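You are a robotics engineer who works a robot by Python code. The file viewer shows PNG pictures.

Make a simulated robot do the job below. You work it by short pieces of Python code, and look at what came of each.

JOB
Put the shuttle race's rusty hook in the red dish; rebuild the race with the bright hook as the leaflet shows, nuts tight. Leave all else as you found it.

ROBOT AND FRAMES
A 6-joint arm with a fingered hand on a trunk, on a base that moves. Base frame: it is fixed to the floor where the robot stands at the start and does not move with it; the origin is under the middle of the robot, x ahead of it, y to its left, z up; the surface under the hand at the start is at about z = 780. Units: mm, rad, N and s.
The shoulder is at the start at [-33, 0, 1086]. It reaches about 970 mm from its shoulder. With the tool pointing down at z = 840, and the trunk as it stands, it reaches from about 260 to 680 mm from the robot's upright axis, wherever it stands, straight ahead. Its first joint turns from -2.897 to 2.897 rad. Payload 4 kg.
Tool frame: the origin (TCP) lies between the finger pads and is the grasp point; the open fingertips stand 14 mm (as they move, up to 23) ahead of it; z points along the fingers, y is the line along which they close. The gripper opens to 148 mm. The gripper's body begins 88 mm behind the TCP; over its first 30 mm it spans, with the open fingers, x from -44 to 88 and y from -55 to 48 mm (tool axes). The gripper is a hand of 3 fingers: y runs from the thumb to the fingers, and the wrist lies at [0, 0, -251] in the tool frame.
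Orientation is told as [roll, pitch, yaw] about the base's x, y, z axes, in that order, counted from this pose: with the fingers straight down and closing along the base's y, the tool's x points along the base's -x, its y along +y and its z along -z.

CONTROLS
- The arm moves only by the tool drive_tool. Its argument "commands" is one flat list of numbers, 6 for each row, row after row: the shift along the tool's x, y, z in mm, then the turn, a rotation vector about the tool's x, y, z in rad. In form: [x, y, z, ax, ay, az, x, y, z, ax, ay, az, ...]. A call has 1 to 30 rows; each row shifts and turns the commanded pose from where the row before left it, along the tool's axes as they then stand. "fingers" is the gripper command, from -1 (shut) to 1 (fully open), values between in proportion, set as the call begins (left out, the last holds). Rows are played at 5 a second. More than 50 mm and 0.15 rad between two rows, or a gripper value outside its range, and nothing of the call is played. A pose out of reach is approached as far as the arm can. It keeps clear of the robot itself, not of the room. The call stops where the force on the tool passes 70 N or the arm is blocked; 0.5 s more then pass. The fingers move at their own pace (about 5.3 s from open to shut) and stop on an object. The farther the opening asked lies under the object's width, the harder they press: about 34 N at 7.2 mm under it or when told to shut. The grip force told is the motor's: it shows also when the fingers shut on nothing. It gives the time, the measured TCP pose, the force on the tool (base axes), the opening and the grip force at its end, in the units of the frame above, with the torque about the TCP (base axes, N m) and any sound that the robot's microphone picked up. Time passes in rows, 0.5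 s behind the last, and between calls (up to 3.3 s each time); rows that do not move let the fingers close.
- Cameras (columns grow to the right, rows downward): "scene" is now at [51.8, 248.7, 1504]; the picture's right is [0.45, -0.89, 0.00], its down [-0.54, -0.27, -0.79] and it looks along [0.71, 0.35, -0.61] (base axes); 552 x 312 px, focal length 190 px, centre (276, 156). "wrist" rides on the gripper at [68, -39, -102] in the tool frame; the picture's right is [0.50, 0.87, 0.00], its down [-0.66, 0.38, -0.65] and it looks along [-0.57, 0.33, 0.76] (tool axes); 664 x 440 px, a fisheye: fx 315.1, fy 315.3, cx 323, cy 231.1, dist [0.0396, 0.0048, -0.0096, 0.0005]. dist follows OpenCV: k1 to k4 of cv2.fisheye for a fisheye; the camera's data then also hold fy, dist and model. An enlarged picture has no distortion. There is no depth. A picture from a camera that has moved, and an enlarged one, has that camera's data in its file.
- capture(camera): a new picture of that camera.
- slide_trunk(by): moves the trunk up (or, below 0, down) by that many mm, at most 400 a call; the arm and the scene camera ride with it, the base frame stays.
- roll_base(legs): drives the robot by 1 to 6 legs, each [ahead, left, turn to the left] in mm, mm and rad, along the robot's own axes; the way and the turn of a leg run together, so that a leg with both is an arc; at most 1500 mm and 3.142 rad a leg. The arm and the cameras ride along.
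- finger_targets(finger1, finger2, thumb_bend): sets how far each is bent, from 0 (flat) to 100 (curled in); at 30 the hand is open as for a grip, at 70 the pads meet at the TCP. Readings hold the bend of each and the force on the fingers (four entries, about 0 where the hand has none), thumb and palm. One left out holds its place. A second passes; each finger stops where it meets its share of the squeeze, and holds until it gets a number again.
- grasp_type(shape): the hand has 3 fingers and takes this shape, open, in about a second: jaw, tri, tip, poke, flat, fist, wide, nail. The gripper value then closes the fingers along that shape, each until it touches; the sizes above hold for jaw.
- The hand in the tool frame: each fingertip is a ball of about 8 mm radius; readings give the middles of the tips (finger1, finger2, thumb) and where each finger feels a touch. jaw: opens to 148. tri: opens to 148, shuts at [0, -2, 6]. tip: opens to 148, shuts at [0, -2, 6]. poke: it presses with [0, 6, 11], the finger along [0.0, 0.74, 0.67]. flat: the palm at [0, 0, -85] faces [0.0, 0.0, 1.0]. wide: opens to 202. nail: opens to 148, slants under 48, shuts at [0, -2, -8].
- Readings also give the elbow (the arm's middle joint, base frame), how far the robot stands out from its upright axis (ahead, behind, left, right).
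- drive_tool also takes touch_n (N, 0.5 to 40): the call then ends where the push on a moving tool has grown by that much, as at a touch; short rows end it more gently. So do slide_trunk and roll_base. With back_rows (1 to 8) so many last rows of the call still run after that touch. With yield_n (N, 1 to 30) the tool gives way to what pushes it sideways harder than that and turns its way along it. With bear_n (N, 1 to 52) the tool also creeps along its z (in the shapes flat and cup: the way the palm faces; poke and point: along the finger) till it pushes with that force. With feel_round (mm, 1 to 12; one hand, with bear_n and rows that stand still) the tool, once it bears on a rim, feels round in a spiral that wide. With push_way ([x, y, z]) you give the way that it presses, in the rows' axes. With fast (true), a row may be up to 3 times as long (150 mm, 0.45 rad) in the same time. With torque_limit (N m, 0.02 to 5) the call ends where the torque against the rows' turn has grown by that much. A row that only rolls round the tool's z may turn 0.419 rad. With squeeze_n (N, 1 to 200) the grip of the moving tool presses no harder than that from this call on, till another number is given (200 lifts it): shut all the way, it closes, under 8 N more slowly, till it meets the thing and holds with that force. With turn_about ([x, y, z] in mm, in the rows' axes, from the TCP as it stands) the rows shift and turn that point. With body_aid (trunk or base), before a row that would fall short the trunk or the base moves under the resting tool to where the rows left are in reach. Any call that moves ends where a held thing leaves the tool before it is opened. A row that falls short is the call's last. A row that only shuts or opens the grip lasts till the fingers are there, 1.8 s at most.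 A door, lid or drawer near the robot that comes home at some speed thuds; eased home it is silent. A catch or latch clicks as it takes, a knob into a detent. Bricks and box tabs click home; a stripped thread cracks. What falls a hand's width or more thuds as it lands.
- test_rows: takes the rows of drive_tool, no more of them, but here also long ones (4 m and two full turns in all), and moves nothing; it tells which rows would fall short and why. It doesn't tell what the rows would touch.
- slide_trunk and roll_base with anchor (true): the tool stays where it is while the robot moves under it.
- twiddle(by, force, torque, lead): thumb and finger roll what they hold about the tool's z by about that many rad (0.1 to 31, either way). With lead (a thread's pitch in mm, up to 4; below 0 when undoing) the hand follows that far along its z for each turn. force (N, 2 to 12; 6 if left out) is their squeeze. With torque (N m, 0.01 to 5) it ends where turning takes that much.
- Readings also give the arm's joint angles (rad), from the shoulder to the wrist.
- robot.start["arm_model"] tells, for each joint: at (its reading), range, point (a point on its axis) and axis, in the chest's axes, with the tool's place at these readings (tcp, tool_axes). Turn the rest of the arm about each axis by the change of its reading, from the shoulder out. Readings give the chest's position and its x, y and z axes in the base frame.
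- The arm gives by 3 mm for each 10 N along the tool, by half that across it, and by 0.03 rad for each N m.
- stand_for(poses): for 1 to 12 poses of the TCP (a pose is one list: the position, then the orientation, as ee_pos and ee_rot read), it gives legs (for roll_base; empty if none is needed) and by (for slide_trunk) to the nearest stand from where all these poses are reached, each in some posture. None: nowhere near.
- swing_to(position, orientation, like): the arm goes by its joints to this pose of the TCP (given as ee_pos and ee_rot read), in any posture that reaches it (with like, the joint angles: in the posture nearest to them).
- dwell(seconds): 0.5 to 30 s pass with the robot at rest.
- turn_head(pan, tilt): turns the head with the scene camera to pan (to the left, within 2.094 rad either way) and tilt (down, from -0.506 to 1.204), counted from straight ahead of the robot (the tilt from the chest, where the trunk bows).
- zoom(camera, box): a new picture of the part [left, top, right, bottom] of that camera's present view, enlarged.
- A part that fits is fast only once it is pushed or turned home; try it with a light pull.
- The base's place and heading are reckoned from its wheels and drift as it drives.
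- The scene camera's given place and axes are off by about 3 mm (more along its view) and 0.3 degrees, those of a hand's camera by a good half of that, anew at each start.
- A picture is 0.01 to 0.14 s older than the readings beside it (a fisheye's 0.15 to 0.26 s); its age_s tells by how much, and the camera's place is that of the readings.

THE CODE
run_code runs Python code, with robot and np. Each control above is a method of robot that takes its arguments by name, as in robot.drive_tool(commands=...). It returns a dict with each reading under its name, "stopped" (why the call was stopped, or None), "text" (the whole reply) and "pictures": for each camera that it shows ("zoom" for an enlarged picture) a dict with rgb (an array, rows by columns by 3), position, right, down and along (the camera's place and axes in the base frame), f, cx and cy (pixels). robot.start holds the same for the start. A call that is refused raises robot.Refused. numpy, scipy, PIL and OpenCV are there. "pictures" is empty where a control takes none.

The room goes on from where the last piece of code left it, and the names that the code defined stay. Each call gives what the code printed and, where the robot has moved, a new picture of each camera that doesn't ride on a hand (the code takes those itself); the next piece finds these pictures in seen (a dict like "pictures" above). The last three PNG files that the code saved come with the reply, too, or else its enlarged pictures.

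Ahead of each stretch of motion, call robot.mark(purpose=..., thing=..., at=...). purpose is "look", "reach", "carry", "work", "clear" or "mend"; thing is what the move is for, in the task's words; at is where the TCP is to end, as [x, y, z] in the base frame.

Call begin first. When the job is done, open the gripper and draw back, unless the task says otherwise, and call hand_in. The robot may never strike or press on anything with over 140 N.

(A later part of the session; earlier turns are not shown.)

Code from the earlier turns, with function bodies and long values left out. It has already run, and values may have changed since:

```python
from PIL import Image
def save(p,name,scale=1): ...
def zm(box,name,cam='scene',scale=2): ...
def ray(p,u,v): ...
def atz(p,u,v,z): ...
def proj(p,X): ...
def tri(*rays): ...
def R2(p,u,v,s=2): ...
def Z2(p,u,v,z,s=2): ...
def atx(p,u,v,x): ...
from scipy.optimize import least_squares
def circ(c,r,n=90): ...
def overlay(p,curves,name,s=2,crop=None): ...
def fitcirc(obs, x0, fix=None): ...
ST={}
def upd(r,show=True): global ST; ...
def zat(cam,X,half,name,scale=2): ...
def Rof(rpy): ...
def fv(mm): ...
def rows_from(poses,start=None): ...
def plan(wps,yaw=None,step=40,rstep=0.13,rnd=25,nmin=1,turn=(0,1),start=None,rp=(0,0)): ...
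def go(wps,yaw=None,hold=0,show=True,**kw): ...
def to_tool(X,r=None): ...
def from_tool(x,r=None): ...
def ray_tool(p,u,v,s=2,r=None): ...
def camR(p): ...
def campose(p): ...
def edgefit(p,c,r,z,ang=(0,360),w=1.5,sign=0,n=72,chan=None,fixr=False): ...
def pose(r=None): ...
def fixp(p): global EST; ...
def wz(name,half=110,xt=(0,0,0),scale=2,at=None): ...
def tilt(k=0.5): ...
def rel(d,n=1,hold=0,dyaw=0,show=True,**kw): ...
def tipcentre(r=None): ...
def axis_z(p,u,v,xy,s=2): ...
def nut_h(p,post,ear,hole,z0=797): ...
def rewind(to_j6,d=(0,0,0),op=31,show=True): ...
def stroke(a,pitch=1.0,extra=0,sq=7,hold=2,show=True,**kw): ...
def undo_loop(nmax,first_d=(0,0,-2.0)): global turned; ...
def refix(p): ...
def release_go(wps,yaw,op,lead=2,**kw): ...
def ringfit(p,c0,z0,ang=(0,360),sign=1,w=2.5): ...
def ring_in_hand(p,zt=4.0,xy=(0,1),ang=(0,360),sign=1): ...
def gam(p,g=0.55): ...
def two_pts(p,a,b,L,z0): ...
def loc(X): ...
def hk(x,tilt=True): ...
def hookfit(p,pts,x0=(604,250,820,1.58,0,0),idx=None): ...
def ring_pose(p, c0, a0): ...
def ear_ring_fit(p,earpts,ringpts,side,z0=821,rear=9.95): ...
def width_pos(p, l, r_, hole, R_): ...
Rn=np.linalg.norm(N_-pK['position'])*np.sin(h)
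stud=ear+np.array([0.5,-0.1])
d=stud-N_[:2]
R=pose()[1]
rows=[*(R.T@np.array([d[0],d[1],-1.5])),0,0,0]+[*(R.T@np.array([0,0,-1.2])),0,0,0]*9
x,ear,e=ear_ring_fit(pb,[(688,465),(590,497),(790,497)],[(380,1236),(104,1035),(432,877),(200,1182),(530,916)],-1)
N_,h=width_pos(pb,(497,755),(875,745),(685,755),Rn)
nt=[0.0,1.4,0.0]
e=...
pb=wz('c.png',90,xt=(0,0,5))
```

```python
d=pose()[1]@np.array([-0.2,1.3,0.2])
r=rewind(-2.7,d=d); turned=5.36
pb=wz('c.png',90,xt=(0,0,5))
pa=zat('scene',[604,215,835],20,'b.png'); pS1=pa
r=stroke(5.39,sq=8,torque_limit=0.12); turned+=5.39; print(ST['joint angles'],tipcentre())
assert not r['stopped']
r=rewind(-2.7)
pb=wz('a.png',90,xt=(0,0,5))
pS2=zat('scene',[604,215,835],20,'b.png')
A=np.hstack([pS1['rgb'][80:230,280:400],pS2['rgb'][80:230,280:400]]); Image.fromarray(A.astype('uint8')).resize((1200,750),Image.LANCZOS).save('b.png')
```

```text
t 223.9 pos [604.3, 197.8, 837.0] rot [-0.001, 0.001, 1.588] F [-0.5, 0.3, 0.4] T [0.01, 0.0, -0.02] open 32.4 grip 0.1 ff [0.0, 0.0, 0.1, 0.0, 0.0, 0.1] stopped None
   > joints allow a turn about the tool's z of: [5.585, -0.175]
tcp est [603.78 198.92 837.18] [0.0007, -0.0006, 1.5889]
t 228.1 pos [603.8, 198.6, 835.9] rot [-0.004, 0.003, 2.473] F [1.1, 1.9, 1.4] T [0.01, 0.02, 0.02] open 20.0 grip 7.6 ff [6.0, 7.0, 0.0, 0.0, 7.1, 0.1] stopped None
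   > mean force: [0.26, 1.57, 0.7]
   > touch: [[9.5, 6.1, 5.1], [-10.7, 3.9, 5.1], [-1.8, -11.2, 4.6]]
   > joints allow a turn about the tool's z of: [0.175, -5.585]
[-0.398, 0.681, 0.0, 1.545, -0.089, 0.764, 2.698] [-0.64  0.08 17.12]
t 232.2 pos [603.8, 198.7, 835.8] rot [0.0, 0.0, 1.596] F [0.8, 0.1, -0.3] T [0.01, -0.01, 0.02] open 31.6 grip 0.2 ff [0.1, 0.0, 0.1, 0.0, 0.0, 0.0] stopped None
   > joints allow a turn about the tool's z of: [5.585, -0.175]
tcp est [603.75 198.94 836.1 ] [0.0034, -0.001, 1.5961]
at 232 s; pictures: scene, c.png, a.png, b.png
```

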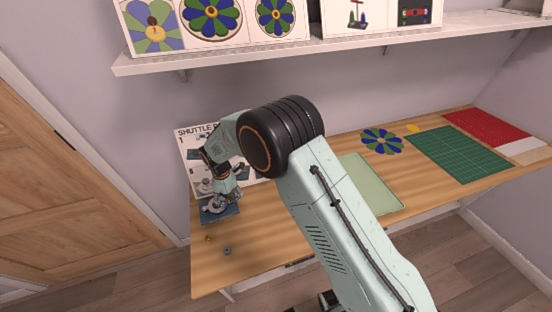

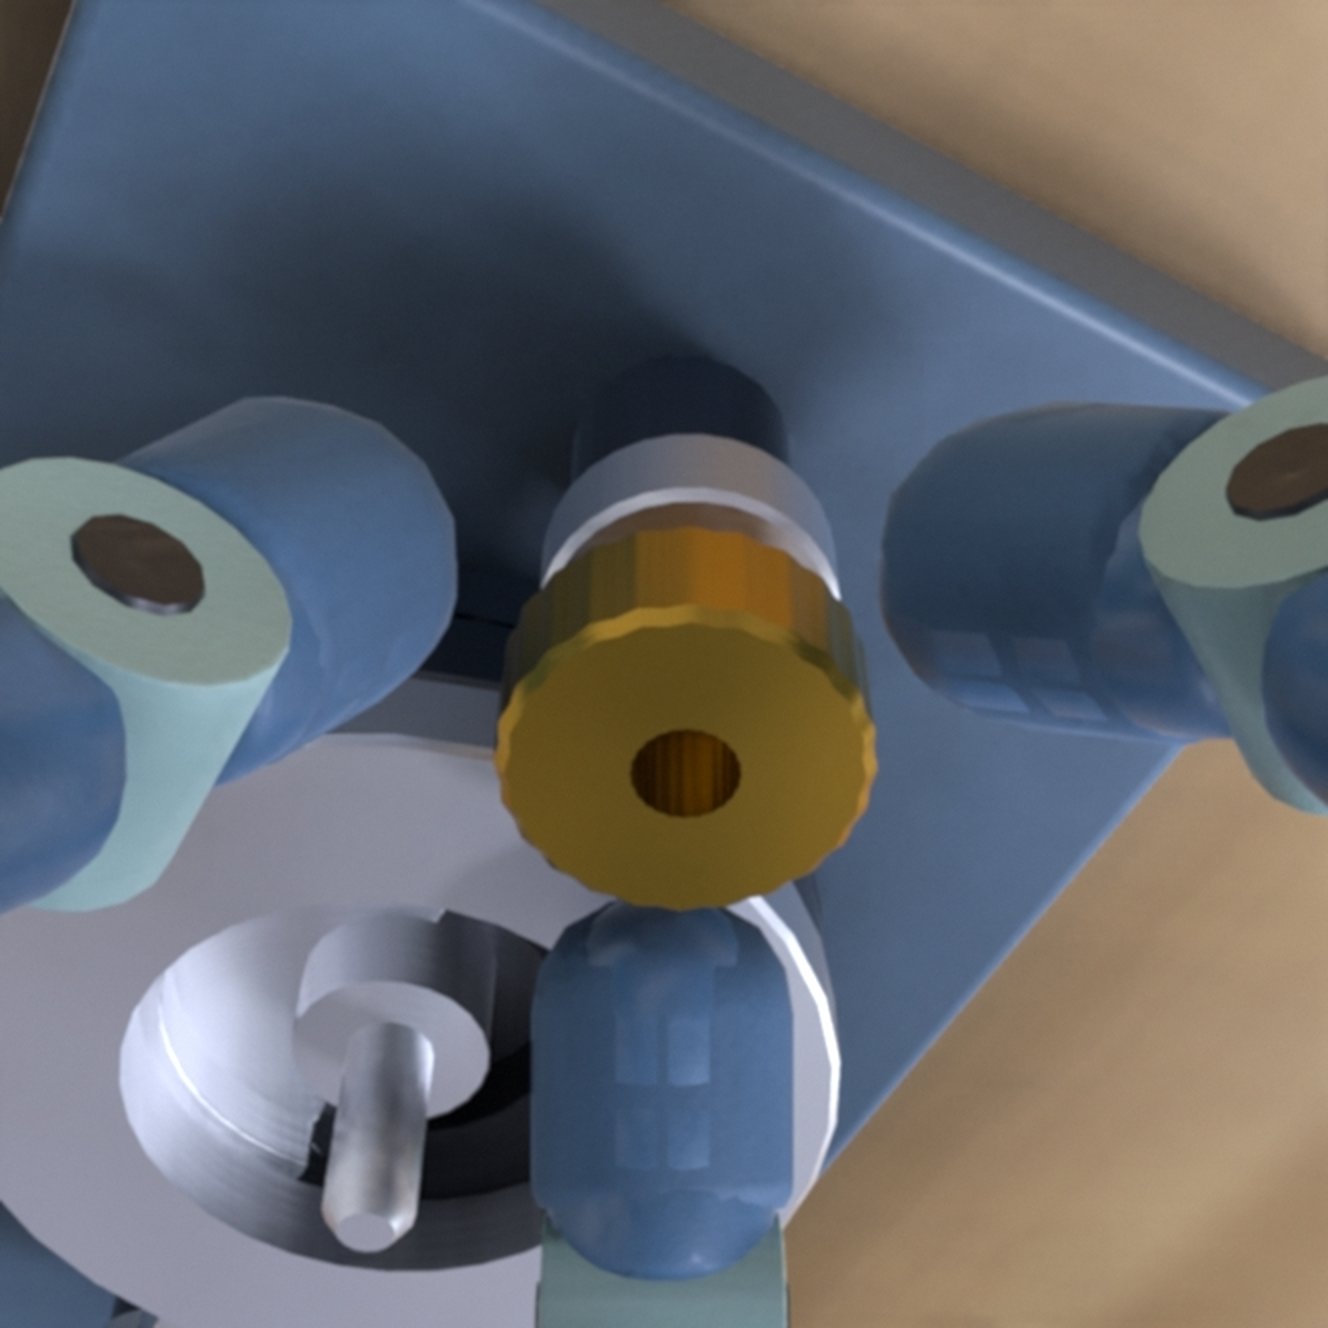

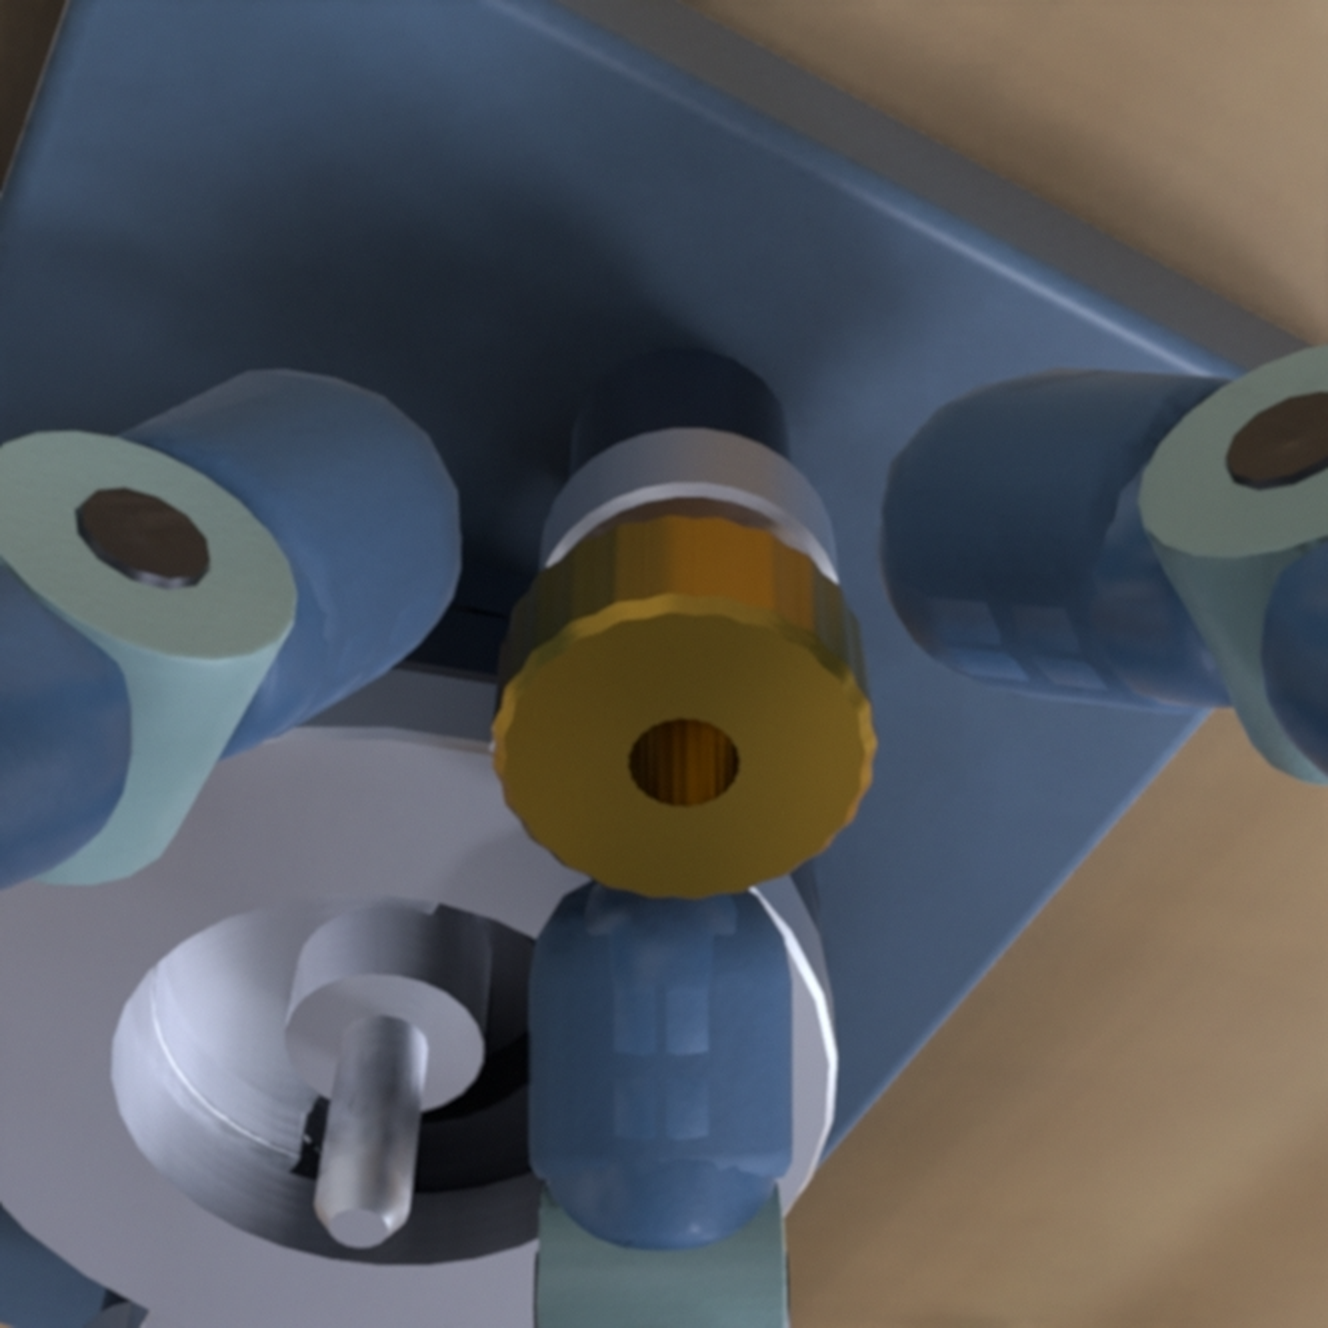

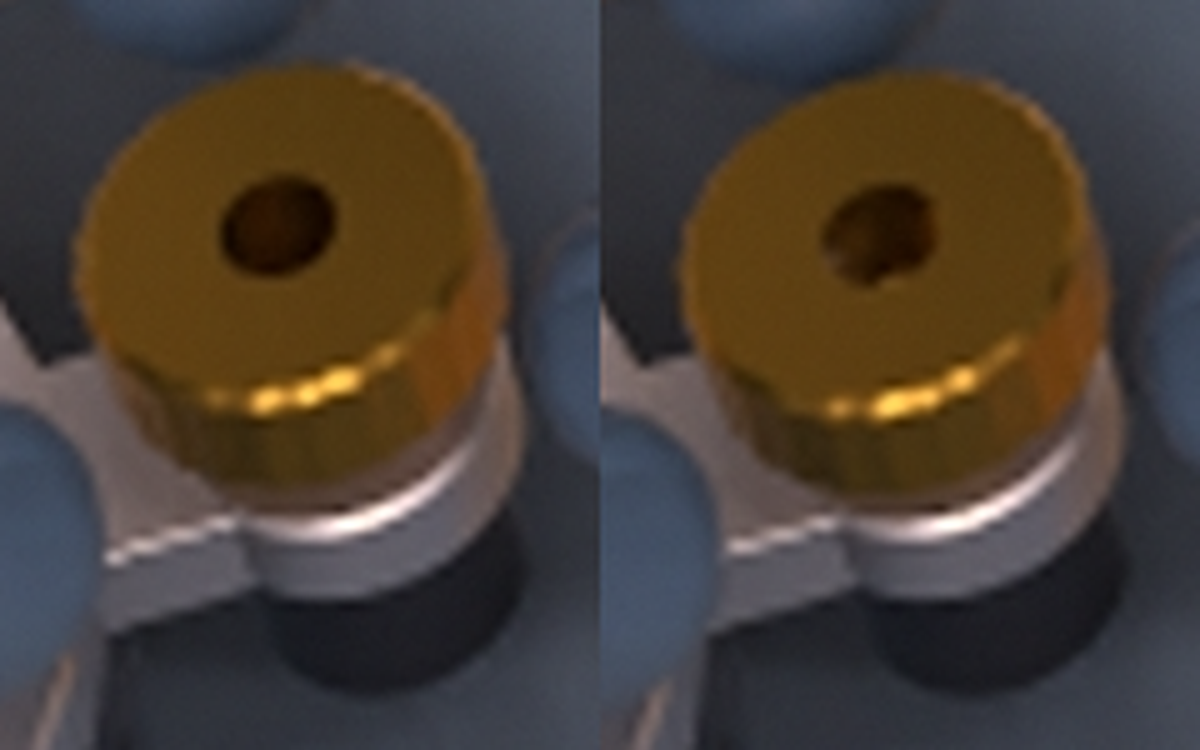

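```python
x,ear,e=ear_ring_fit(pb,[(686,483),(590,514),(790,516)],[(390,1263),(111,1060),(440,903),(200,1202),(530,938)],-1); print(x,ear,e)
N_=axis_z(pb,684,762,ear+[0.4,-0.1]); print('nut',N_,to_tool(N_),'over seat',N_[2]-x[2]-13.7)
up=(N_[2]+1.0)-pb['tcp'][2]; print('up',up)
r=rel([0.5*(N_[0]-pb['tcp'][0]),0.5*(N_[1]-pb['tcp'][1]),up],show=False)
r=stroke(5.39,sq=8,torque_limit=0.12); turned+=5.39; print(ST['joint angles'],tipcentre())
if not r['stopped']:
    r=rewind(-2.7)
    rows=[0.]*6+[0,0,0.033,0,0,0.207]*26
    r=upd(robot.drive_tool(commands=rows,fingers=-1,squeeze_n=9,torque_limit=0.12)); print(ST['joint angles'],tipcentre())
pb=wz('a.png',90,xt=(0,0,5))
pS3=zat('scene',[604,215,835],20,'b.png')
```

```text
[600.43 249.09 821.9 ] [601.19 198.1 ] 1.0560489080656552
nut [602.73 198.73 836.7 ] [ 0.19  1.02 -0.6 ] over seat 1.1069207210550083
up 1.6025408802044012
t 236.9 pos [604.1, 198.9, 836.5] rot [-0.003, 0.003, 2.479] F [-0.9, 0.6, -0.8] T [0.02, 0.01, 0.03] open 18.1 grip 8.1 ff [7.6, 7.3, 0.0, 0.1, 6.0, 0.0] stopped None
   > mean force: [-0.48, -0.14, 0.24]
   > touch: [[8.5, 6.8, 5.4], [-10.5, 6.0, 6.1], [0.0, -9.7, 6.2]]
   > joints allow a turn about the tool's z of: [0.175, -5.585]
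[-0.398, 0.681, 0.0, 1.543, -0.091, 0.764, 2.69] [-0.09  1.09 17.19]
t 240.8 pos [603.6, 198.0, 837.6] rot [0.001, 0.002, 1.591] F [-0.3, 0.8, 0.9] T [0.04, 0.04, 0.01] open 30.8 grip 0.1 ff [0.0, 0.0, 0.0, 0.1, 0.0, 0.1] stopped None
   > joints allow a turn about the tool's z of: [5.585, -0.175]
t 246.8 pos [605.1, 198.3, 836.3] rot [-0.005, -0.003, -2.766] F [-0.2, 1.2, -0.3] T [-0.01, 0.0, 0.1] open 19.1 grip 8.9 ff [8.7, 8.1, 0.0, 0.1, 7.7, 0.0] stopped stopped in row 23: the torque grew by the amount asked; the commanded pose is now the measured one
   > touch: [[9.4, 5.1, 6.2], [-11.4, 4.4, 5.2], [-0.2, -10.9, 4.7]]
   > joints allow a turn about the tool's z of: [1.222, -4.538]
   > stopped in row 23: the torque grew by the amount asked; the commanded pose is now the measured one
[-0.396, 0.686, 0.0, 1.536, -0.082, 0.775, 1.642] [-0.85  0.45 16.26]
tcp est [604.84 197.99 836.34] [-0.0047, -0.0024, -2.7638]
at 247 s; pictures: scene, a.png, b.png
```

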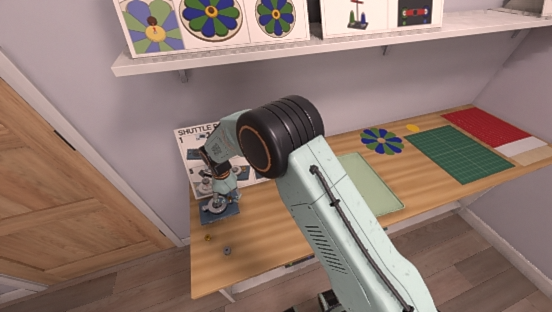

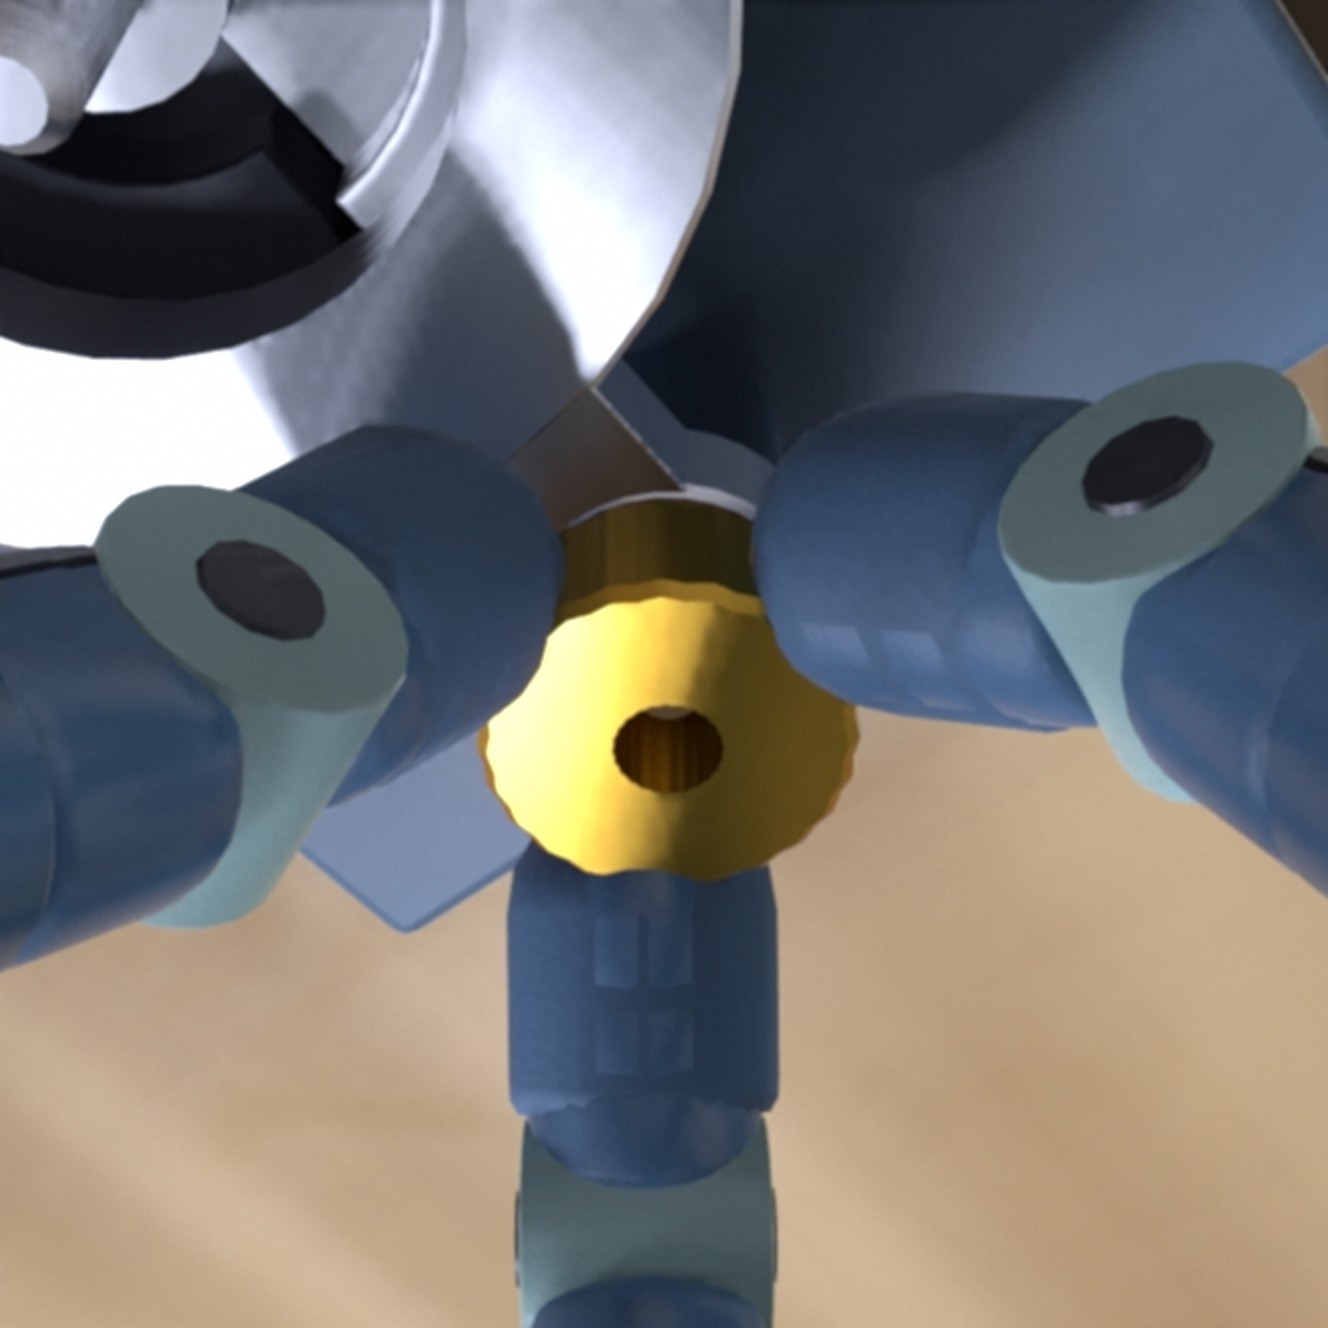

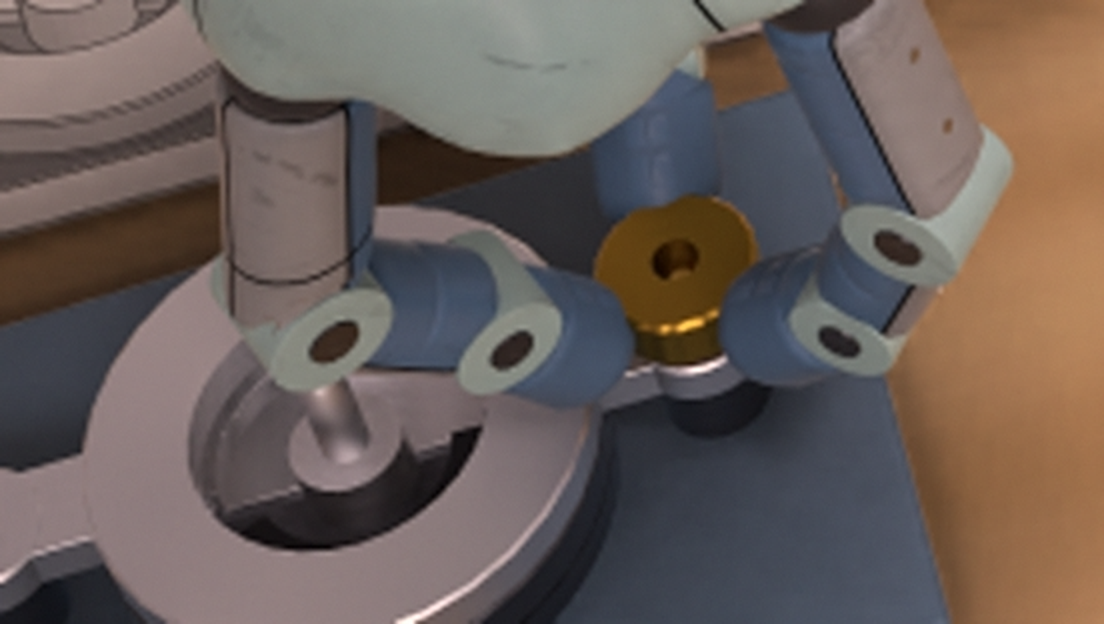

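```python
r=upd(robot.drive_tool(commands=[0.]*6+[0,0,0,0,0,0.025]*10,fingers=-1,squeeze_n=13,torque_limit=0.07)); print(ST['joint angles'],tipcentre())
pb2=wz('a.png',90,xt=(0,0,5))
T=[robot.dwell(seconds=0.5)['ft_torque'][2] for i in range(2)]; print(T)
```

```text
t 250.1 pos [605.0, 198.6, 836.3] rot [-0.008, -0.005, -3.009] F [-1.5, 3.8, 0.4] T [0.0, 0.02, 0.2] open 17.9 grip 13.2 ff [14.4, 13.2, 0.0, 0.0, 9.8, 0.0] stopped None
   > touch: [[10.4, 5.5, 5.7], [-10.8, 5.8, 5.3], [0.3, -10.3, 5.2]]
   > joints allow a turn about the tool's z of: [1.047, -4.887]
[-0.394, 0.686, 0.0, 1.536, -0.079, 0.773, 1.883] [-0.47  0.81 16.61]
tcp est [604.38 199.17 836.08] [-0.0079, -0.0024, -3.0085]
[0.16, 0.18]
at 251 s; pictures: scene, a.png
```

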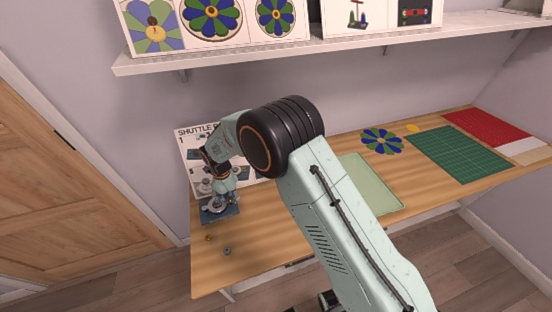

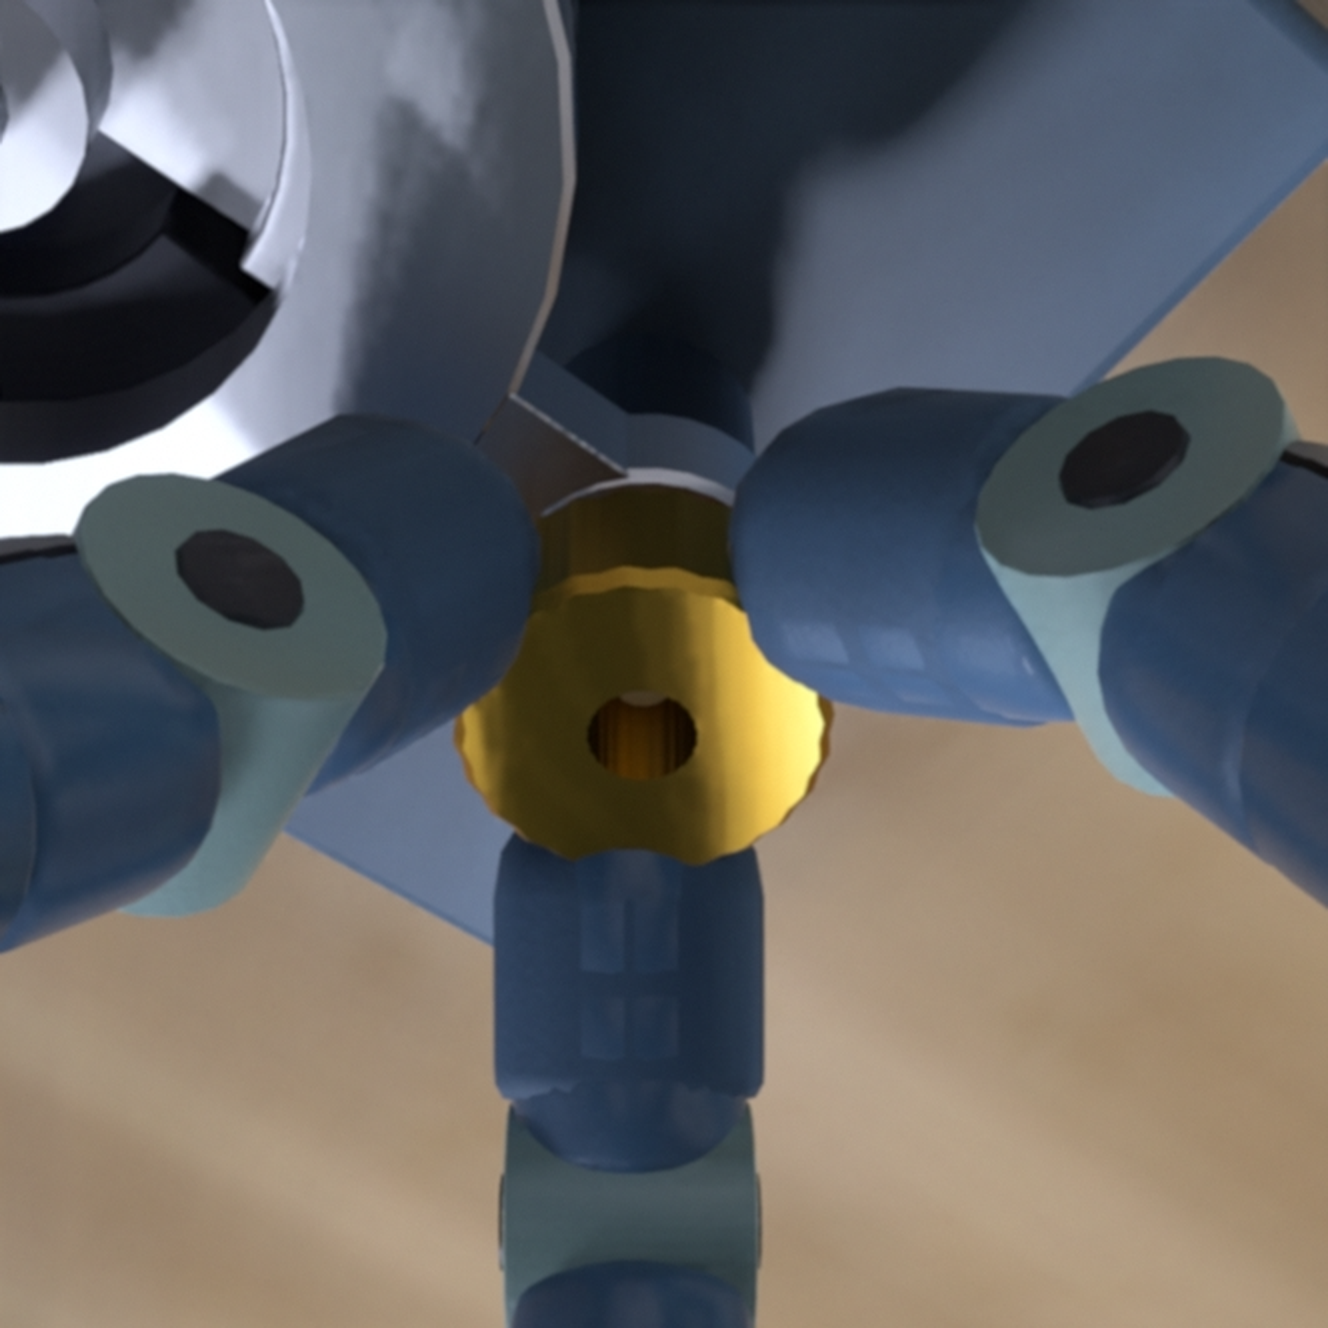

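```python
robot.mark(purpose='clear',thing='right nut',at=[604,199,840])
r=upd(robot.drive_tool(commands=[0]*6,fingers=fv(35)))
robot.mark(purpose='reach',thing='left nut',at=[497,304.5,796])
p0=pose()[0]
r=go([[p0[0],p0[1],872],[500,302,862],[497,304.5,816]],-0.4,rnd=32,step=30,rstep=0.148,hold=2,turn=(0.04,1))
pb=wz('a.png',100,xt=(0,0,18))
```

```text
t 253.1 pos [604.5, 199.3, 837.0] rot [-0.006, -0.004, -3.005] F [0.4, 0.5, -0.4] T [0.0, 0.01, 0.02] open 35.6 grip 0.1 ff [0.0, 0.0, 0.0, 0.0, 0.1, 0.0] stopped None
   > mean force: [0.04, 0.52, 0.4]
   > joints allow a turn about the tool's z of: [1.047, -4.887]
t 258.5 pos [499.2, 305.5, 814.4] rot [-0.002, 0.0, -0.414] F [-0.1, -0.3, 0.2] T [0.02, -0.01, 0.0] open 35.6 grip 0.0 ff [0.0, 0.0, 0.0, 0.0, 0.0, 0.0] stopped None
   > mean force: [0.31, 0.21, -0.01]
   > joints allow a turn about the tool's z of: [3.316, -2.618]
tcp est [499.03 305.06 814.91] [-0.0019, -0.0013, -0.4117]
at 259 s; pictures: scene, a.png
```

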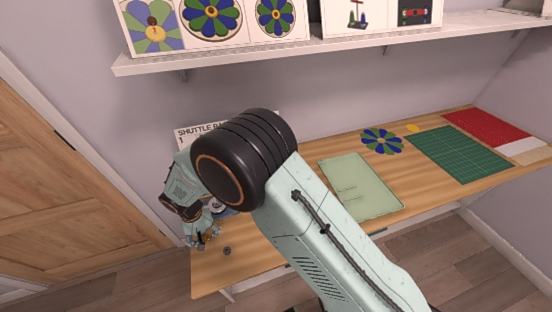

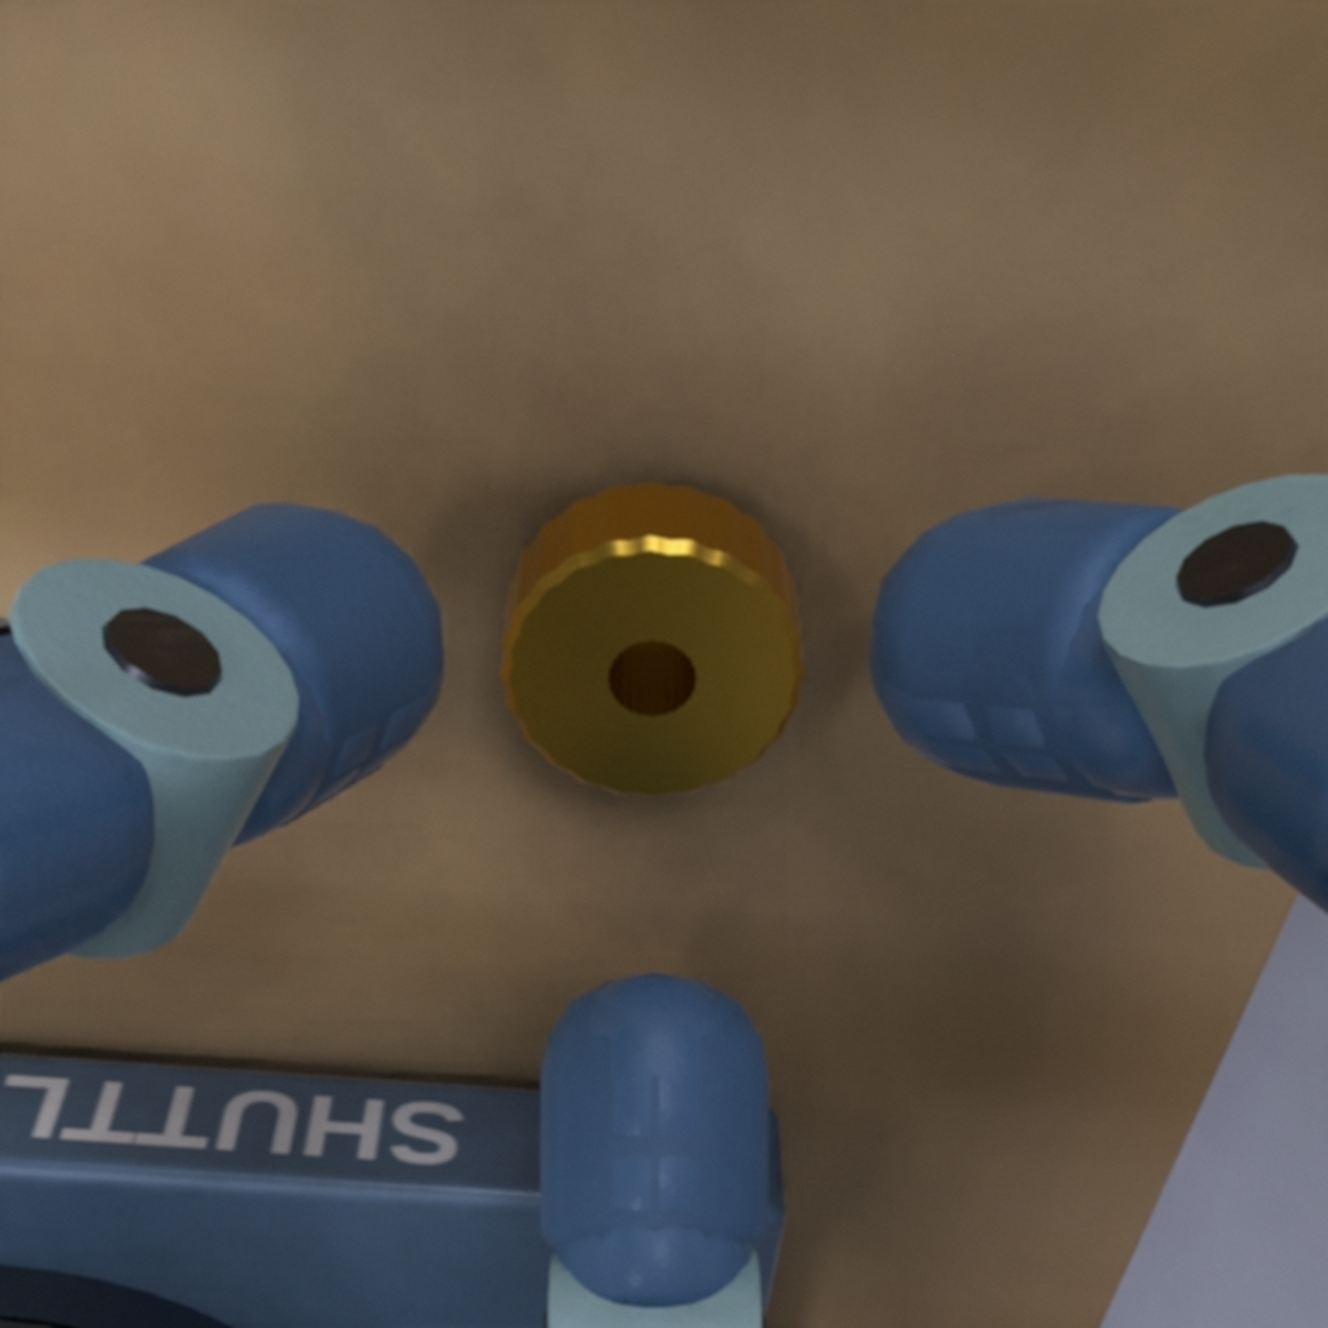

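```python
n,h=width_pos(pb,(501,672),(804,672),(652,678),Rn); print(n,Z2(pb,652,678,795.5))
n=Z2(pb,652,678,(795.5+n[2])/2); assert abs(n[2]-795.5)<1.5
r=go([[n[0],n[1],n[2]+0.6]],-0.412,step=10,rp=tilt(0.5),hold=1)
r=upd(robot.drive_tool(commands=[0]*12,fingers=-1,squeeze_n=8)); print(r['fingertips'],tipcentre())
pb=wz('b.png',90,xt=(0,0,5),scale=1); pNutGripL=pb
assert 15<r['opening']<23
robot.mark(purpose='carry',thing='left nut',at=[603,300,840])
p0=pose()[0]; tc=tipcentre()
tgt=np.array([602.8,300.2,859])-Rof([0,0,1.74])@np.array([tc[0],tc[1],0])*0.7
r=go([[p0[0],p0[1],864],[tgt[0],tgt[1],868],tgt],1.74,rnd=35,step=28,rstep=0.148,hold=2); print(r['joint angles'])
pb=wz('c.png',100,xt=(0,0,22))
pa=zat('scene',[603,285,835],20,'a.png')
```

```text
[497.22 304.49 795.57] [497.26 304.5  795.5 ]
t 259.4 pos [497.5, 304.6, 796.1] rot [-0.002, 0.0, -0.414] F [-0.1, -0.4, 0.6] T [0.0, 0.03, 0.03] open 35.6 grip 0.0 ff [0.1, 0.0, 0.0, 0.1, 0.1, 0.1] stopped None
   > joints allow a turn about the tool's z of: [3.316, -2.618]
t 260.8 pos [497.4, 304.6, 795.9] rot [-0.002, 0.0, -0.414] F [-0.5, 0.2, -0.5] T [-0.03, -0.01, -0.01] open 19.7 grip 6.0 ff [4.9, 5.3, 0.1, 0.0, 5.0, 0.0] stopped None
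   > mean force: [-0.15, 0.28, 0.12]
   > touch: [[8.8, 6.5, 6.2], [-11.1, 5.5, 6.3], [-0.8, -11.9, 4.8]]
   > joints allow a turn about the tool's z of: [3.316, -2.618]
[[13.9, 7.9, 5.1], [-15.4, 8.0, 5.9], [-0.7, -16.8, 6.2]] [-0.78 -0.09 16.71]
tcp est [497.18 304.72 796.13] [-0.0017, 0.001, -0.4131]
t 265.4 pos [603.6, 300.5, 859.3] rot [-0.002, 0.002, 1.735] F [0.4, 0.2, -1.5] T [-0.02, 0.02, -0.01] open 19.9 grip 8.0 ff [5.9, 6.8, 0.0, 0.0, 7.2, 0.0] stopped None
   > mean force: [-0.04, -0.06, -0.2]
   > touch: [[9.1, 5.1, 5.5], [-10.4, 5.4, 6.2], [-0.2, -11.0, 5.2]]
   > joints allow a turn about the tool's z of: [5.585, -0.175]
[-0.557, 0.761, 0.0, 1.321, -0.11, 0.923, -2.69]
tcp est [603.   300.89 859.15] [-0.0009, 0.0038, 1.7353]
at 265 s; pictures: scene, b.png, c.png, a.png
```

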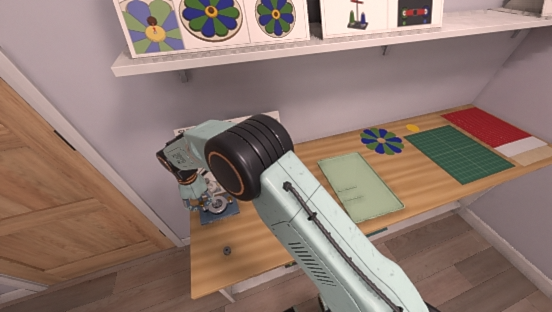

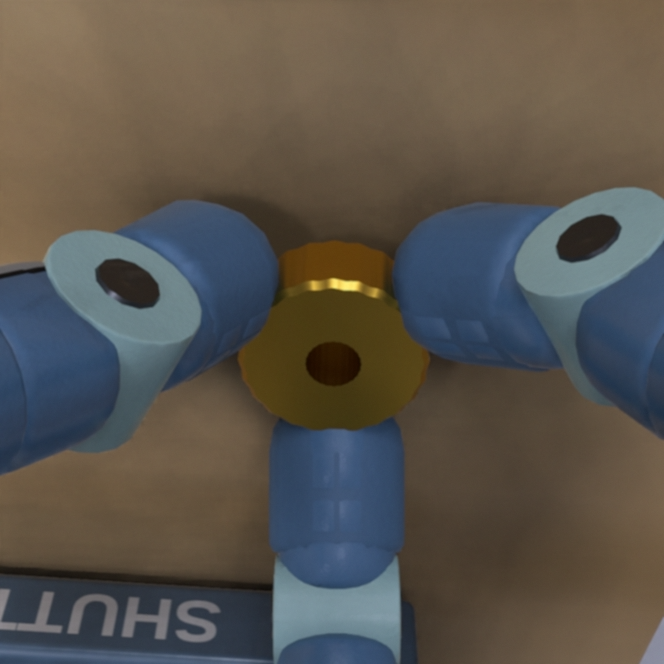

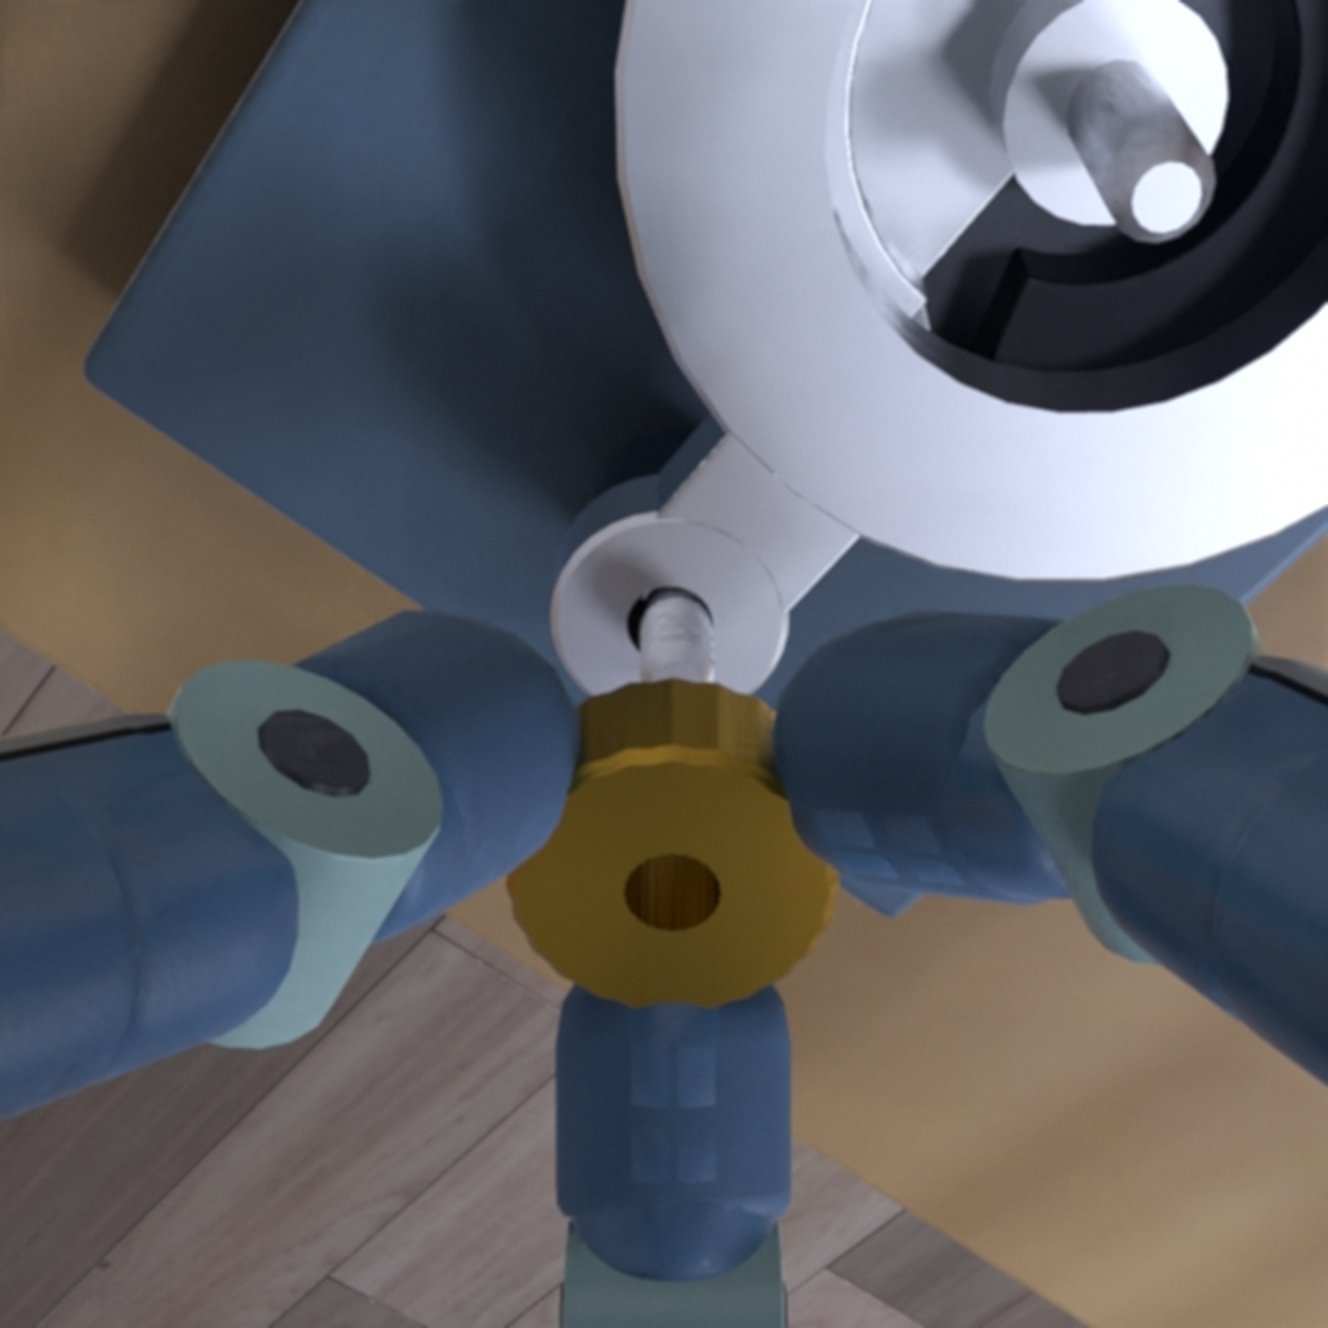

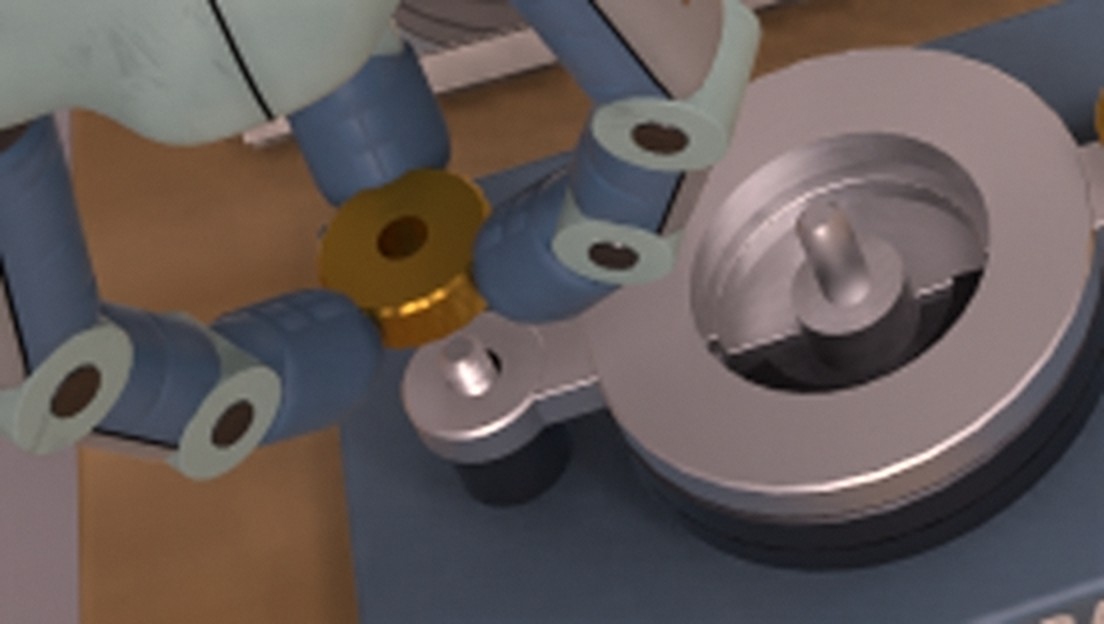

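```python
def ring_full(p,hole,inner,outer,z0=822):
    def res(x):
        e=x[:2]+51*np.array([np.cos(x[3]),np.sin(x[3])])
        return list(Z2(p,*hole,x[2])[:2]-e)+[np.linalg.norm(Z2(p,u,v,x[2])[:2]-x[:2])-20.95 for u,v in inner]+[np.linalg.norm(Z2(p,u,v,x[2]-0.6)[:2]-x[:2])-x[4] for u,v in outer]
    s=least_squares(res,[603.5,249.5,z0,1.585,35.8]); return s.x,np.abs(s.fun).max()
x,e=ring_full(pb,(670,624),[(1090,412),(1326,305),(960,383),(826,130),(1220,380),(865,285)],[(615,100),(1070,580),(665,345),(860,537)]); print(x,np.degrees(x[3]),e)
sb=fitcirc([(pb,[(641,628),(714,628),(677,595)],2)],[603,300,x[2],3],{2:x[2]})[0]; print('hole',Z2(pb,670,624,x[2]),'stud',sb)
N_,h=width_pos(pb,(505,882),(839,882),(672,892),Rn); print('nut',N_,to_tool(N_),'offset',sb[:2]-N_[:2],'over seat',N_[2]-x[2]-13.7)
print('grip pic',(Z2(pNutGripL,667,727,795.5)-pNutGripL['tcp'])@pNutGripL['R'])
print('scene',Z2(pa,459,348,832),Z2(pa,402,237,832+N_[2]-x[2]-8.4))
```

```text
[604.09 249.77 822.75   1.58  35.91] 90.3213204237791 0.21749356650424545
hole [603.8  300.58 822.75] stud [603.09 300.46 822.75   3.06]
nut [603.64 300.6  859.56] [ 0.39 -0.58 -0.41] offset [-0.55 -0.14] over seat 23.11425251249914
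grip pic [-0.06 -0.57  0.63]
scene [603.73 298.32 832.  ] [604.49 298.22 860.41]
at 265 s; pictures: none, as the robot has not moved
```

```python
R=pose()[1]
rows=[*(R.T@np.array([-0.3,-0.12,-4.5])),0,0,0]*2+[*(R.T@np.array([0,0,-3])),0,0,0]+[*(R.T@np.array([0,0,-1.3])),0,0,0]*9
r=upd(robot.drive_tool(commands=[float(v) for v in rows],touch_n=2.5))
pb=wz('c.png',100,xt=(0,0,15))
pa=zat('scene',[603,285,835],20,'a.png'); pL0=pa
```

```text
t 268.3 pos [603.4, 299.3, 839.5] rot [-0.002, 0.002, 1.735] F [0.0, -0.3, 0.5] T [0.05, 0.03, 0.03] open 20.0 grip 8.0 ff [6.3, 7.6, 0.0, 0.0, 7.5, 0.0] stopped stopped in row 12: the force on the tool changed by as much as was asked; the commanded pose now lies on the row's line, as far along as the tool got
   > touch: [[8.6, 6.5, 4.1], [-11.2, 5.2, 5.7], [-0.7, -10.9, 4.1]]
   > joints allow a turn about the tool's z of: [5.585, -0.175]
   > stopped in row 12: the force on the tool changed by as much as was asked; the commanded pose now lies on the row's line, as far along as the tool got
tcp est [602.55 299.1  839.22] [-0.001, 0.0019, 1.7347]
at 268 s; pictures: scene, c.png, a.png
```

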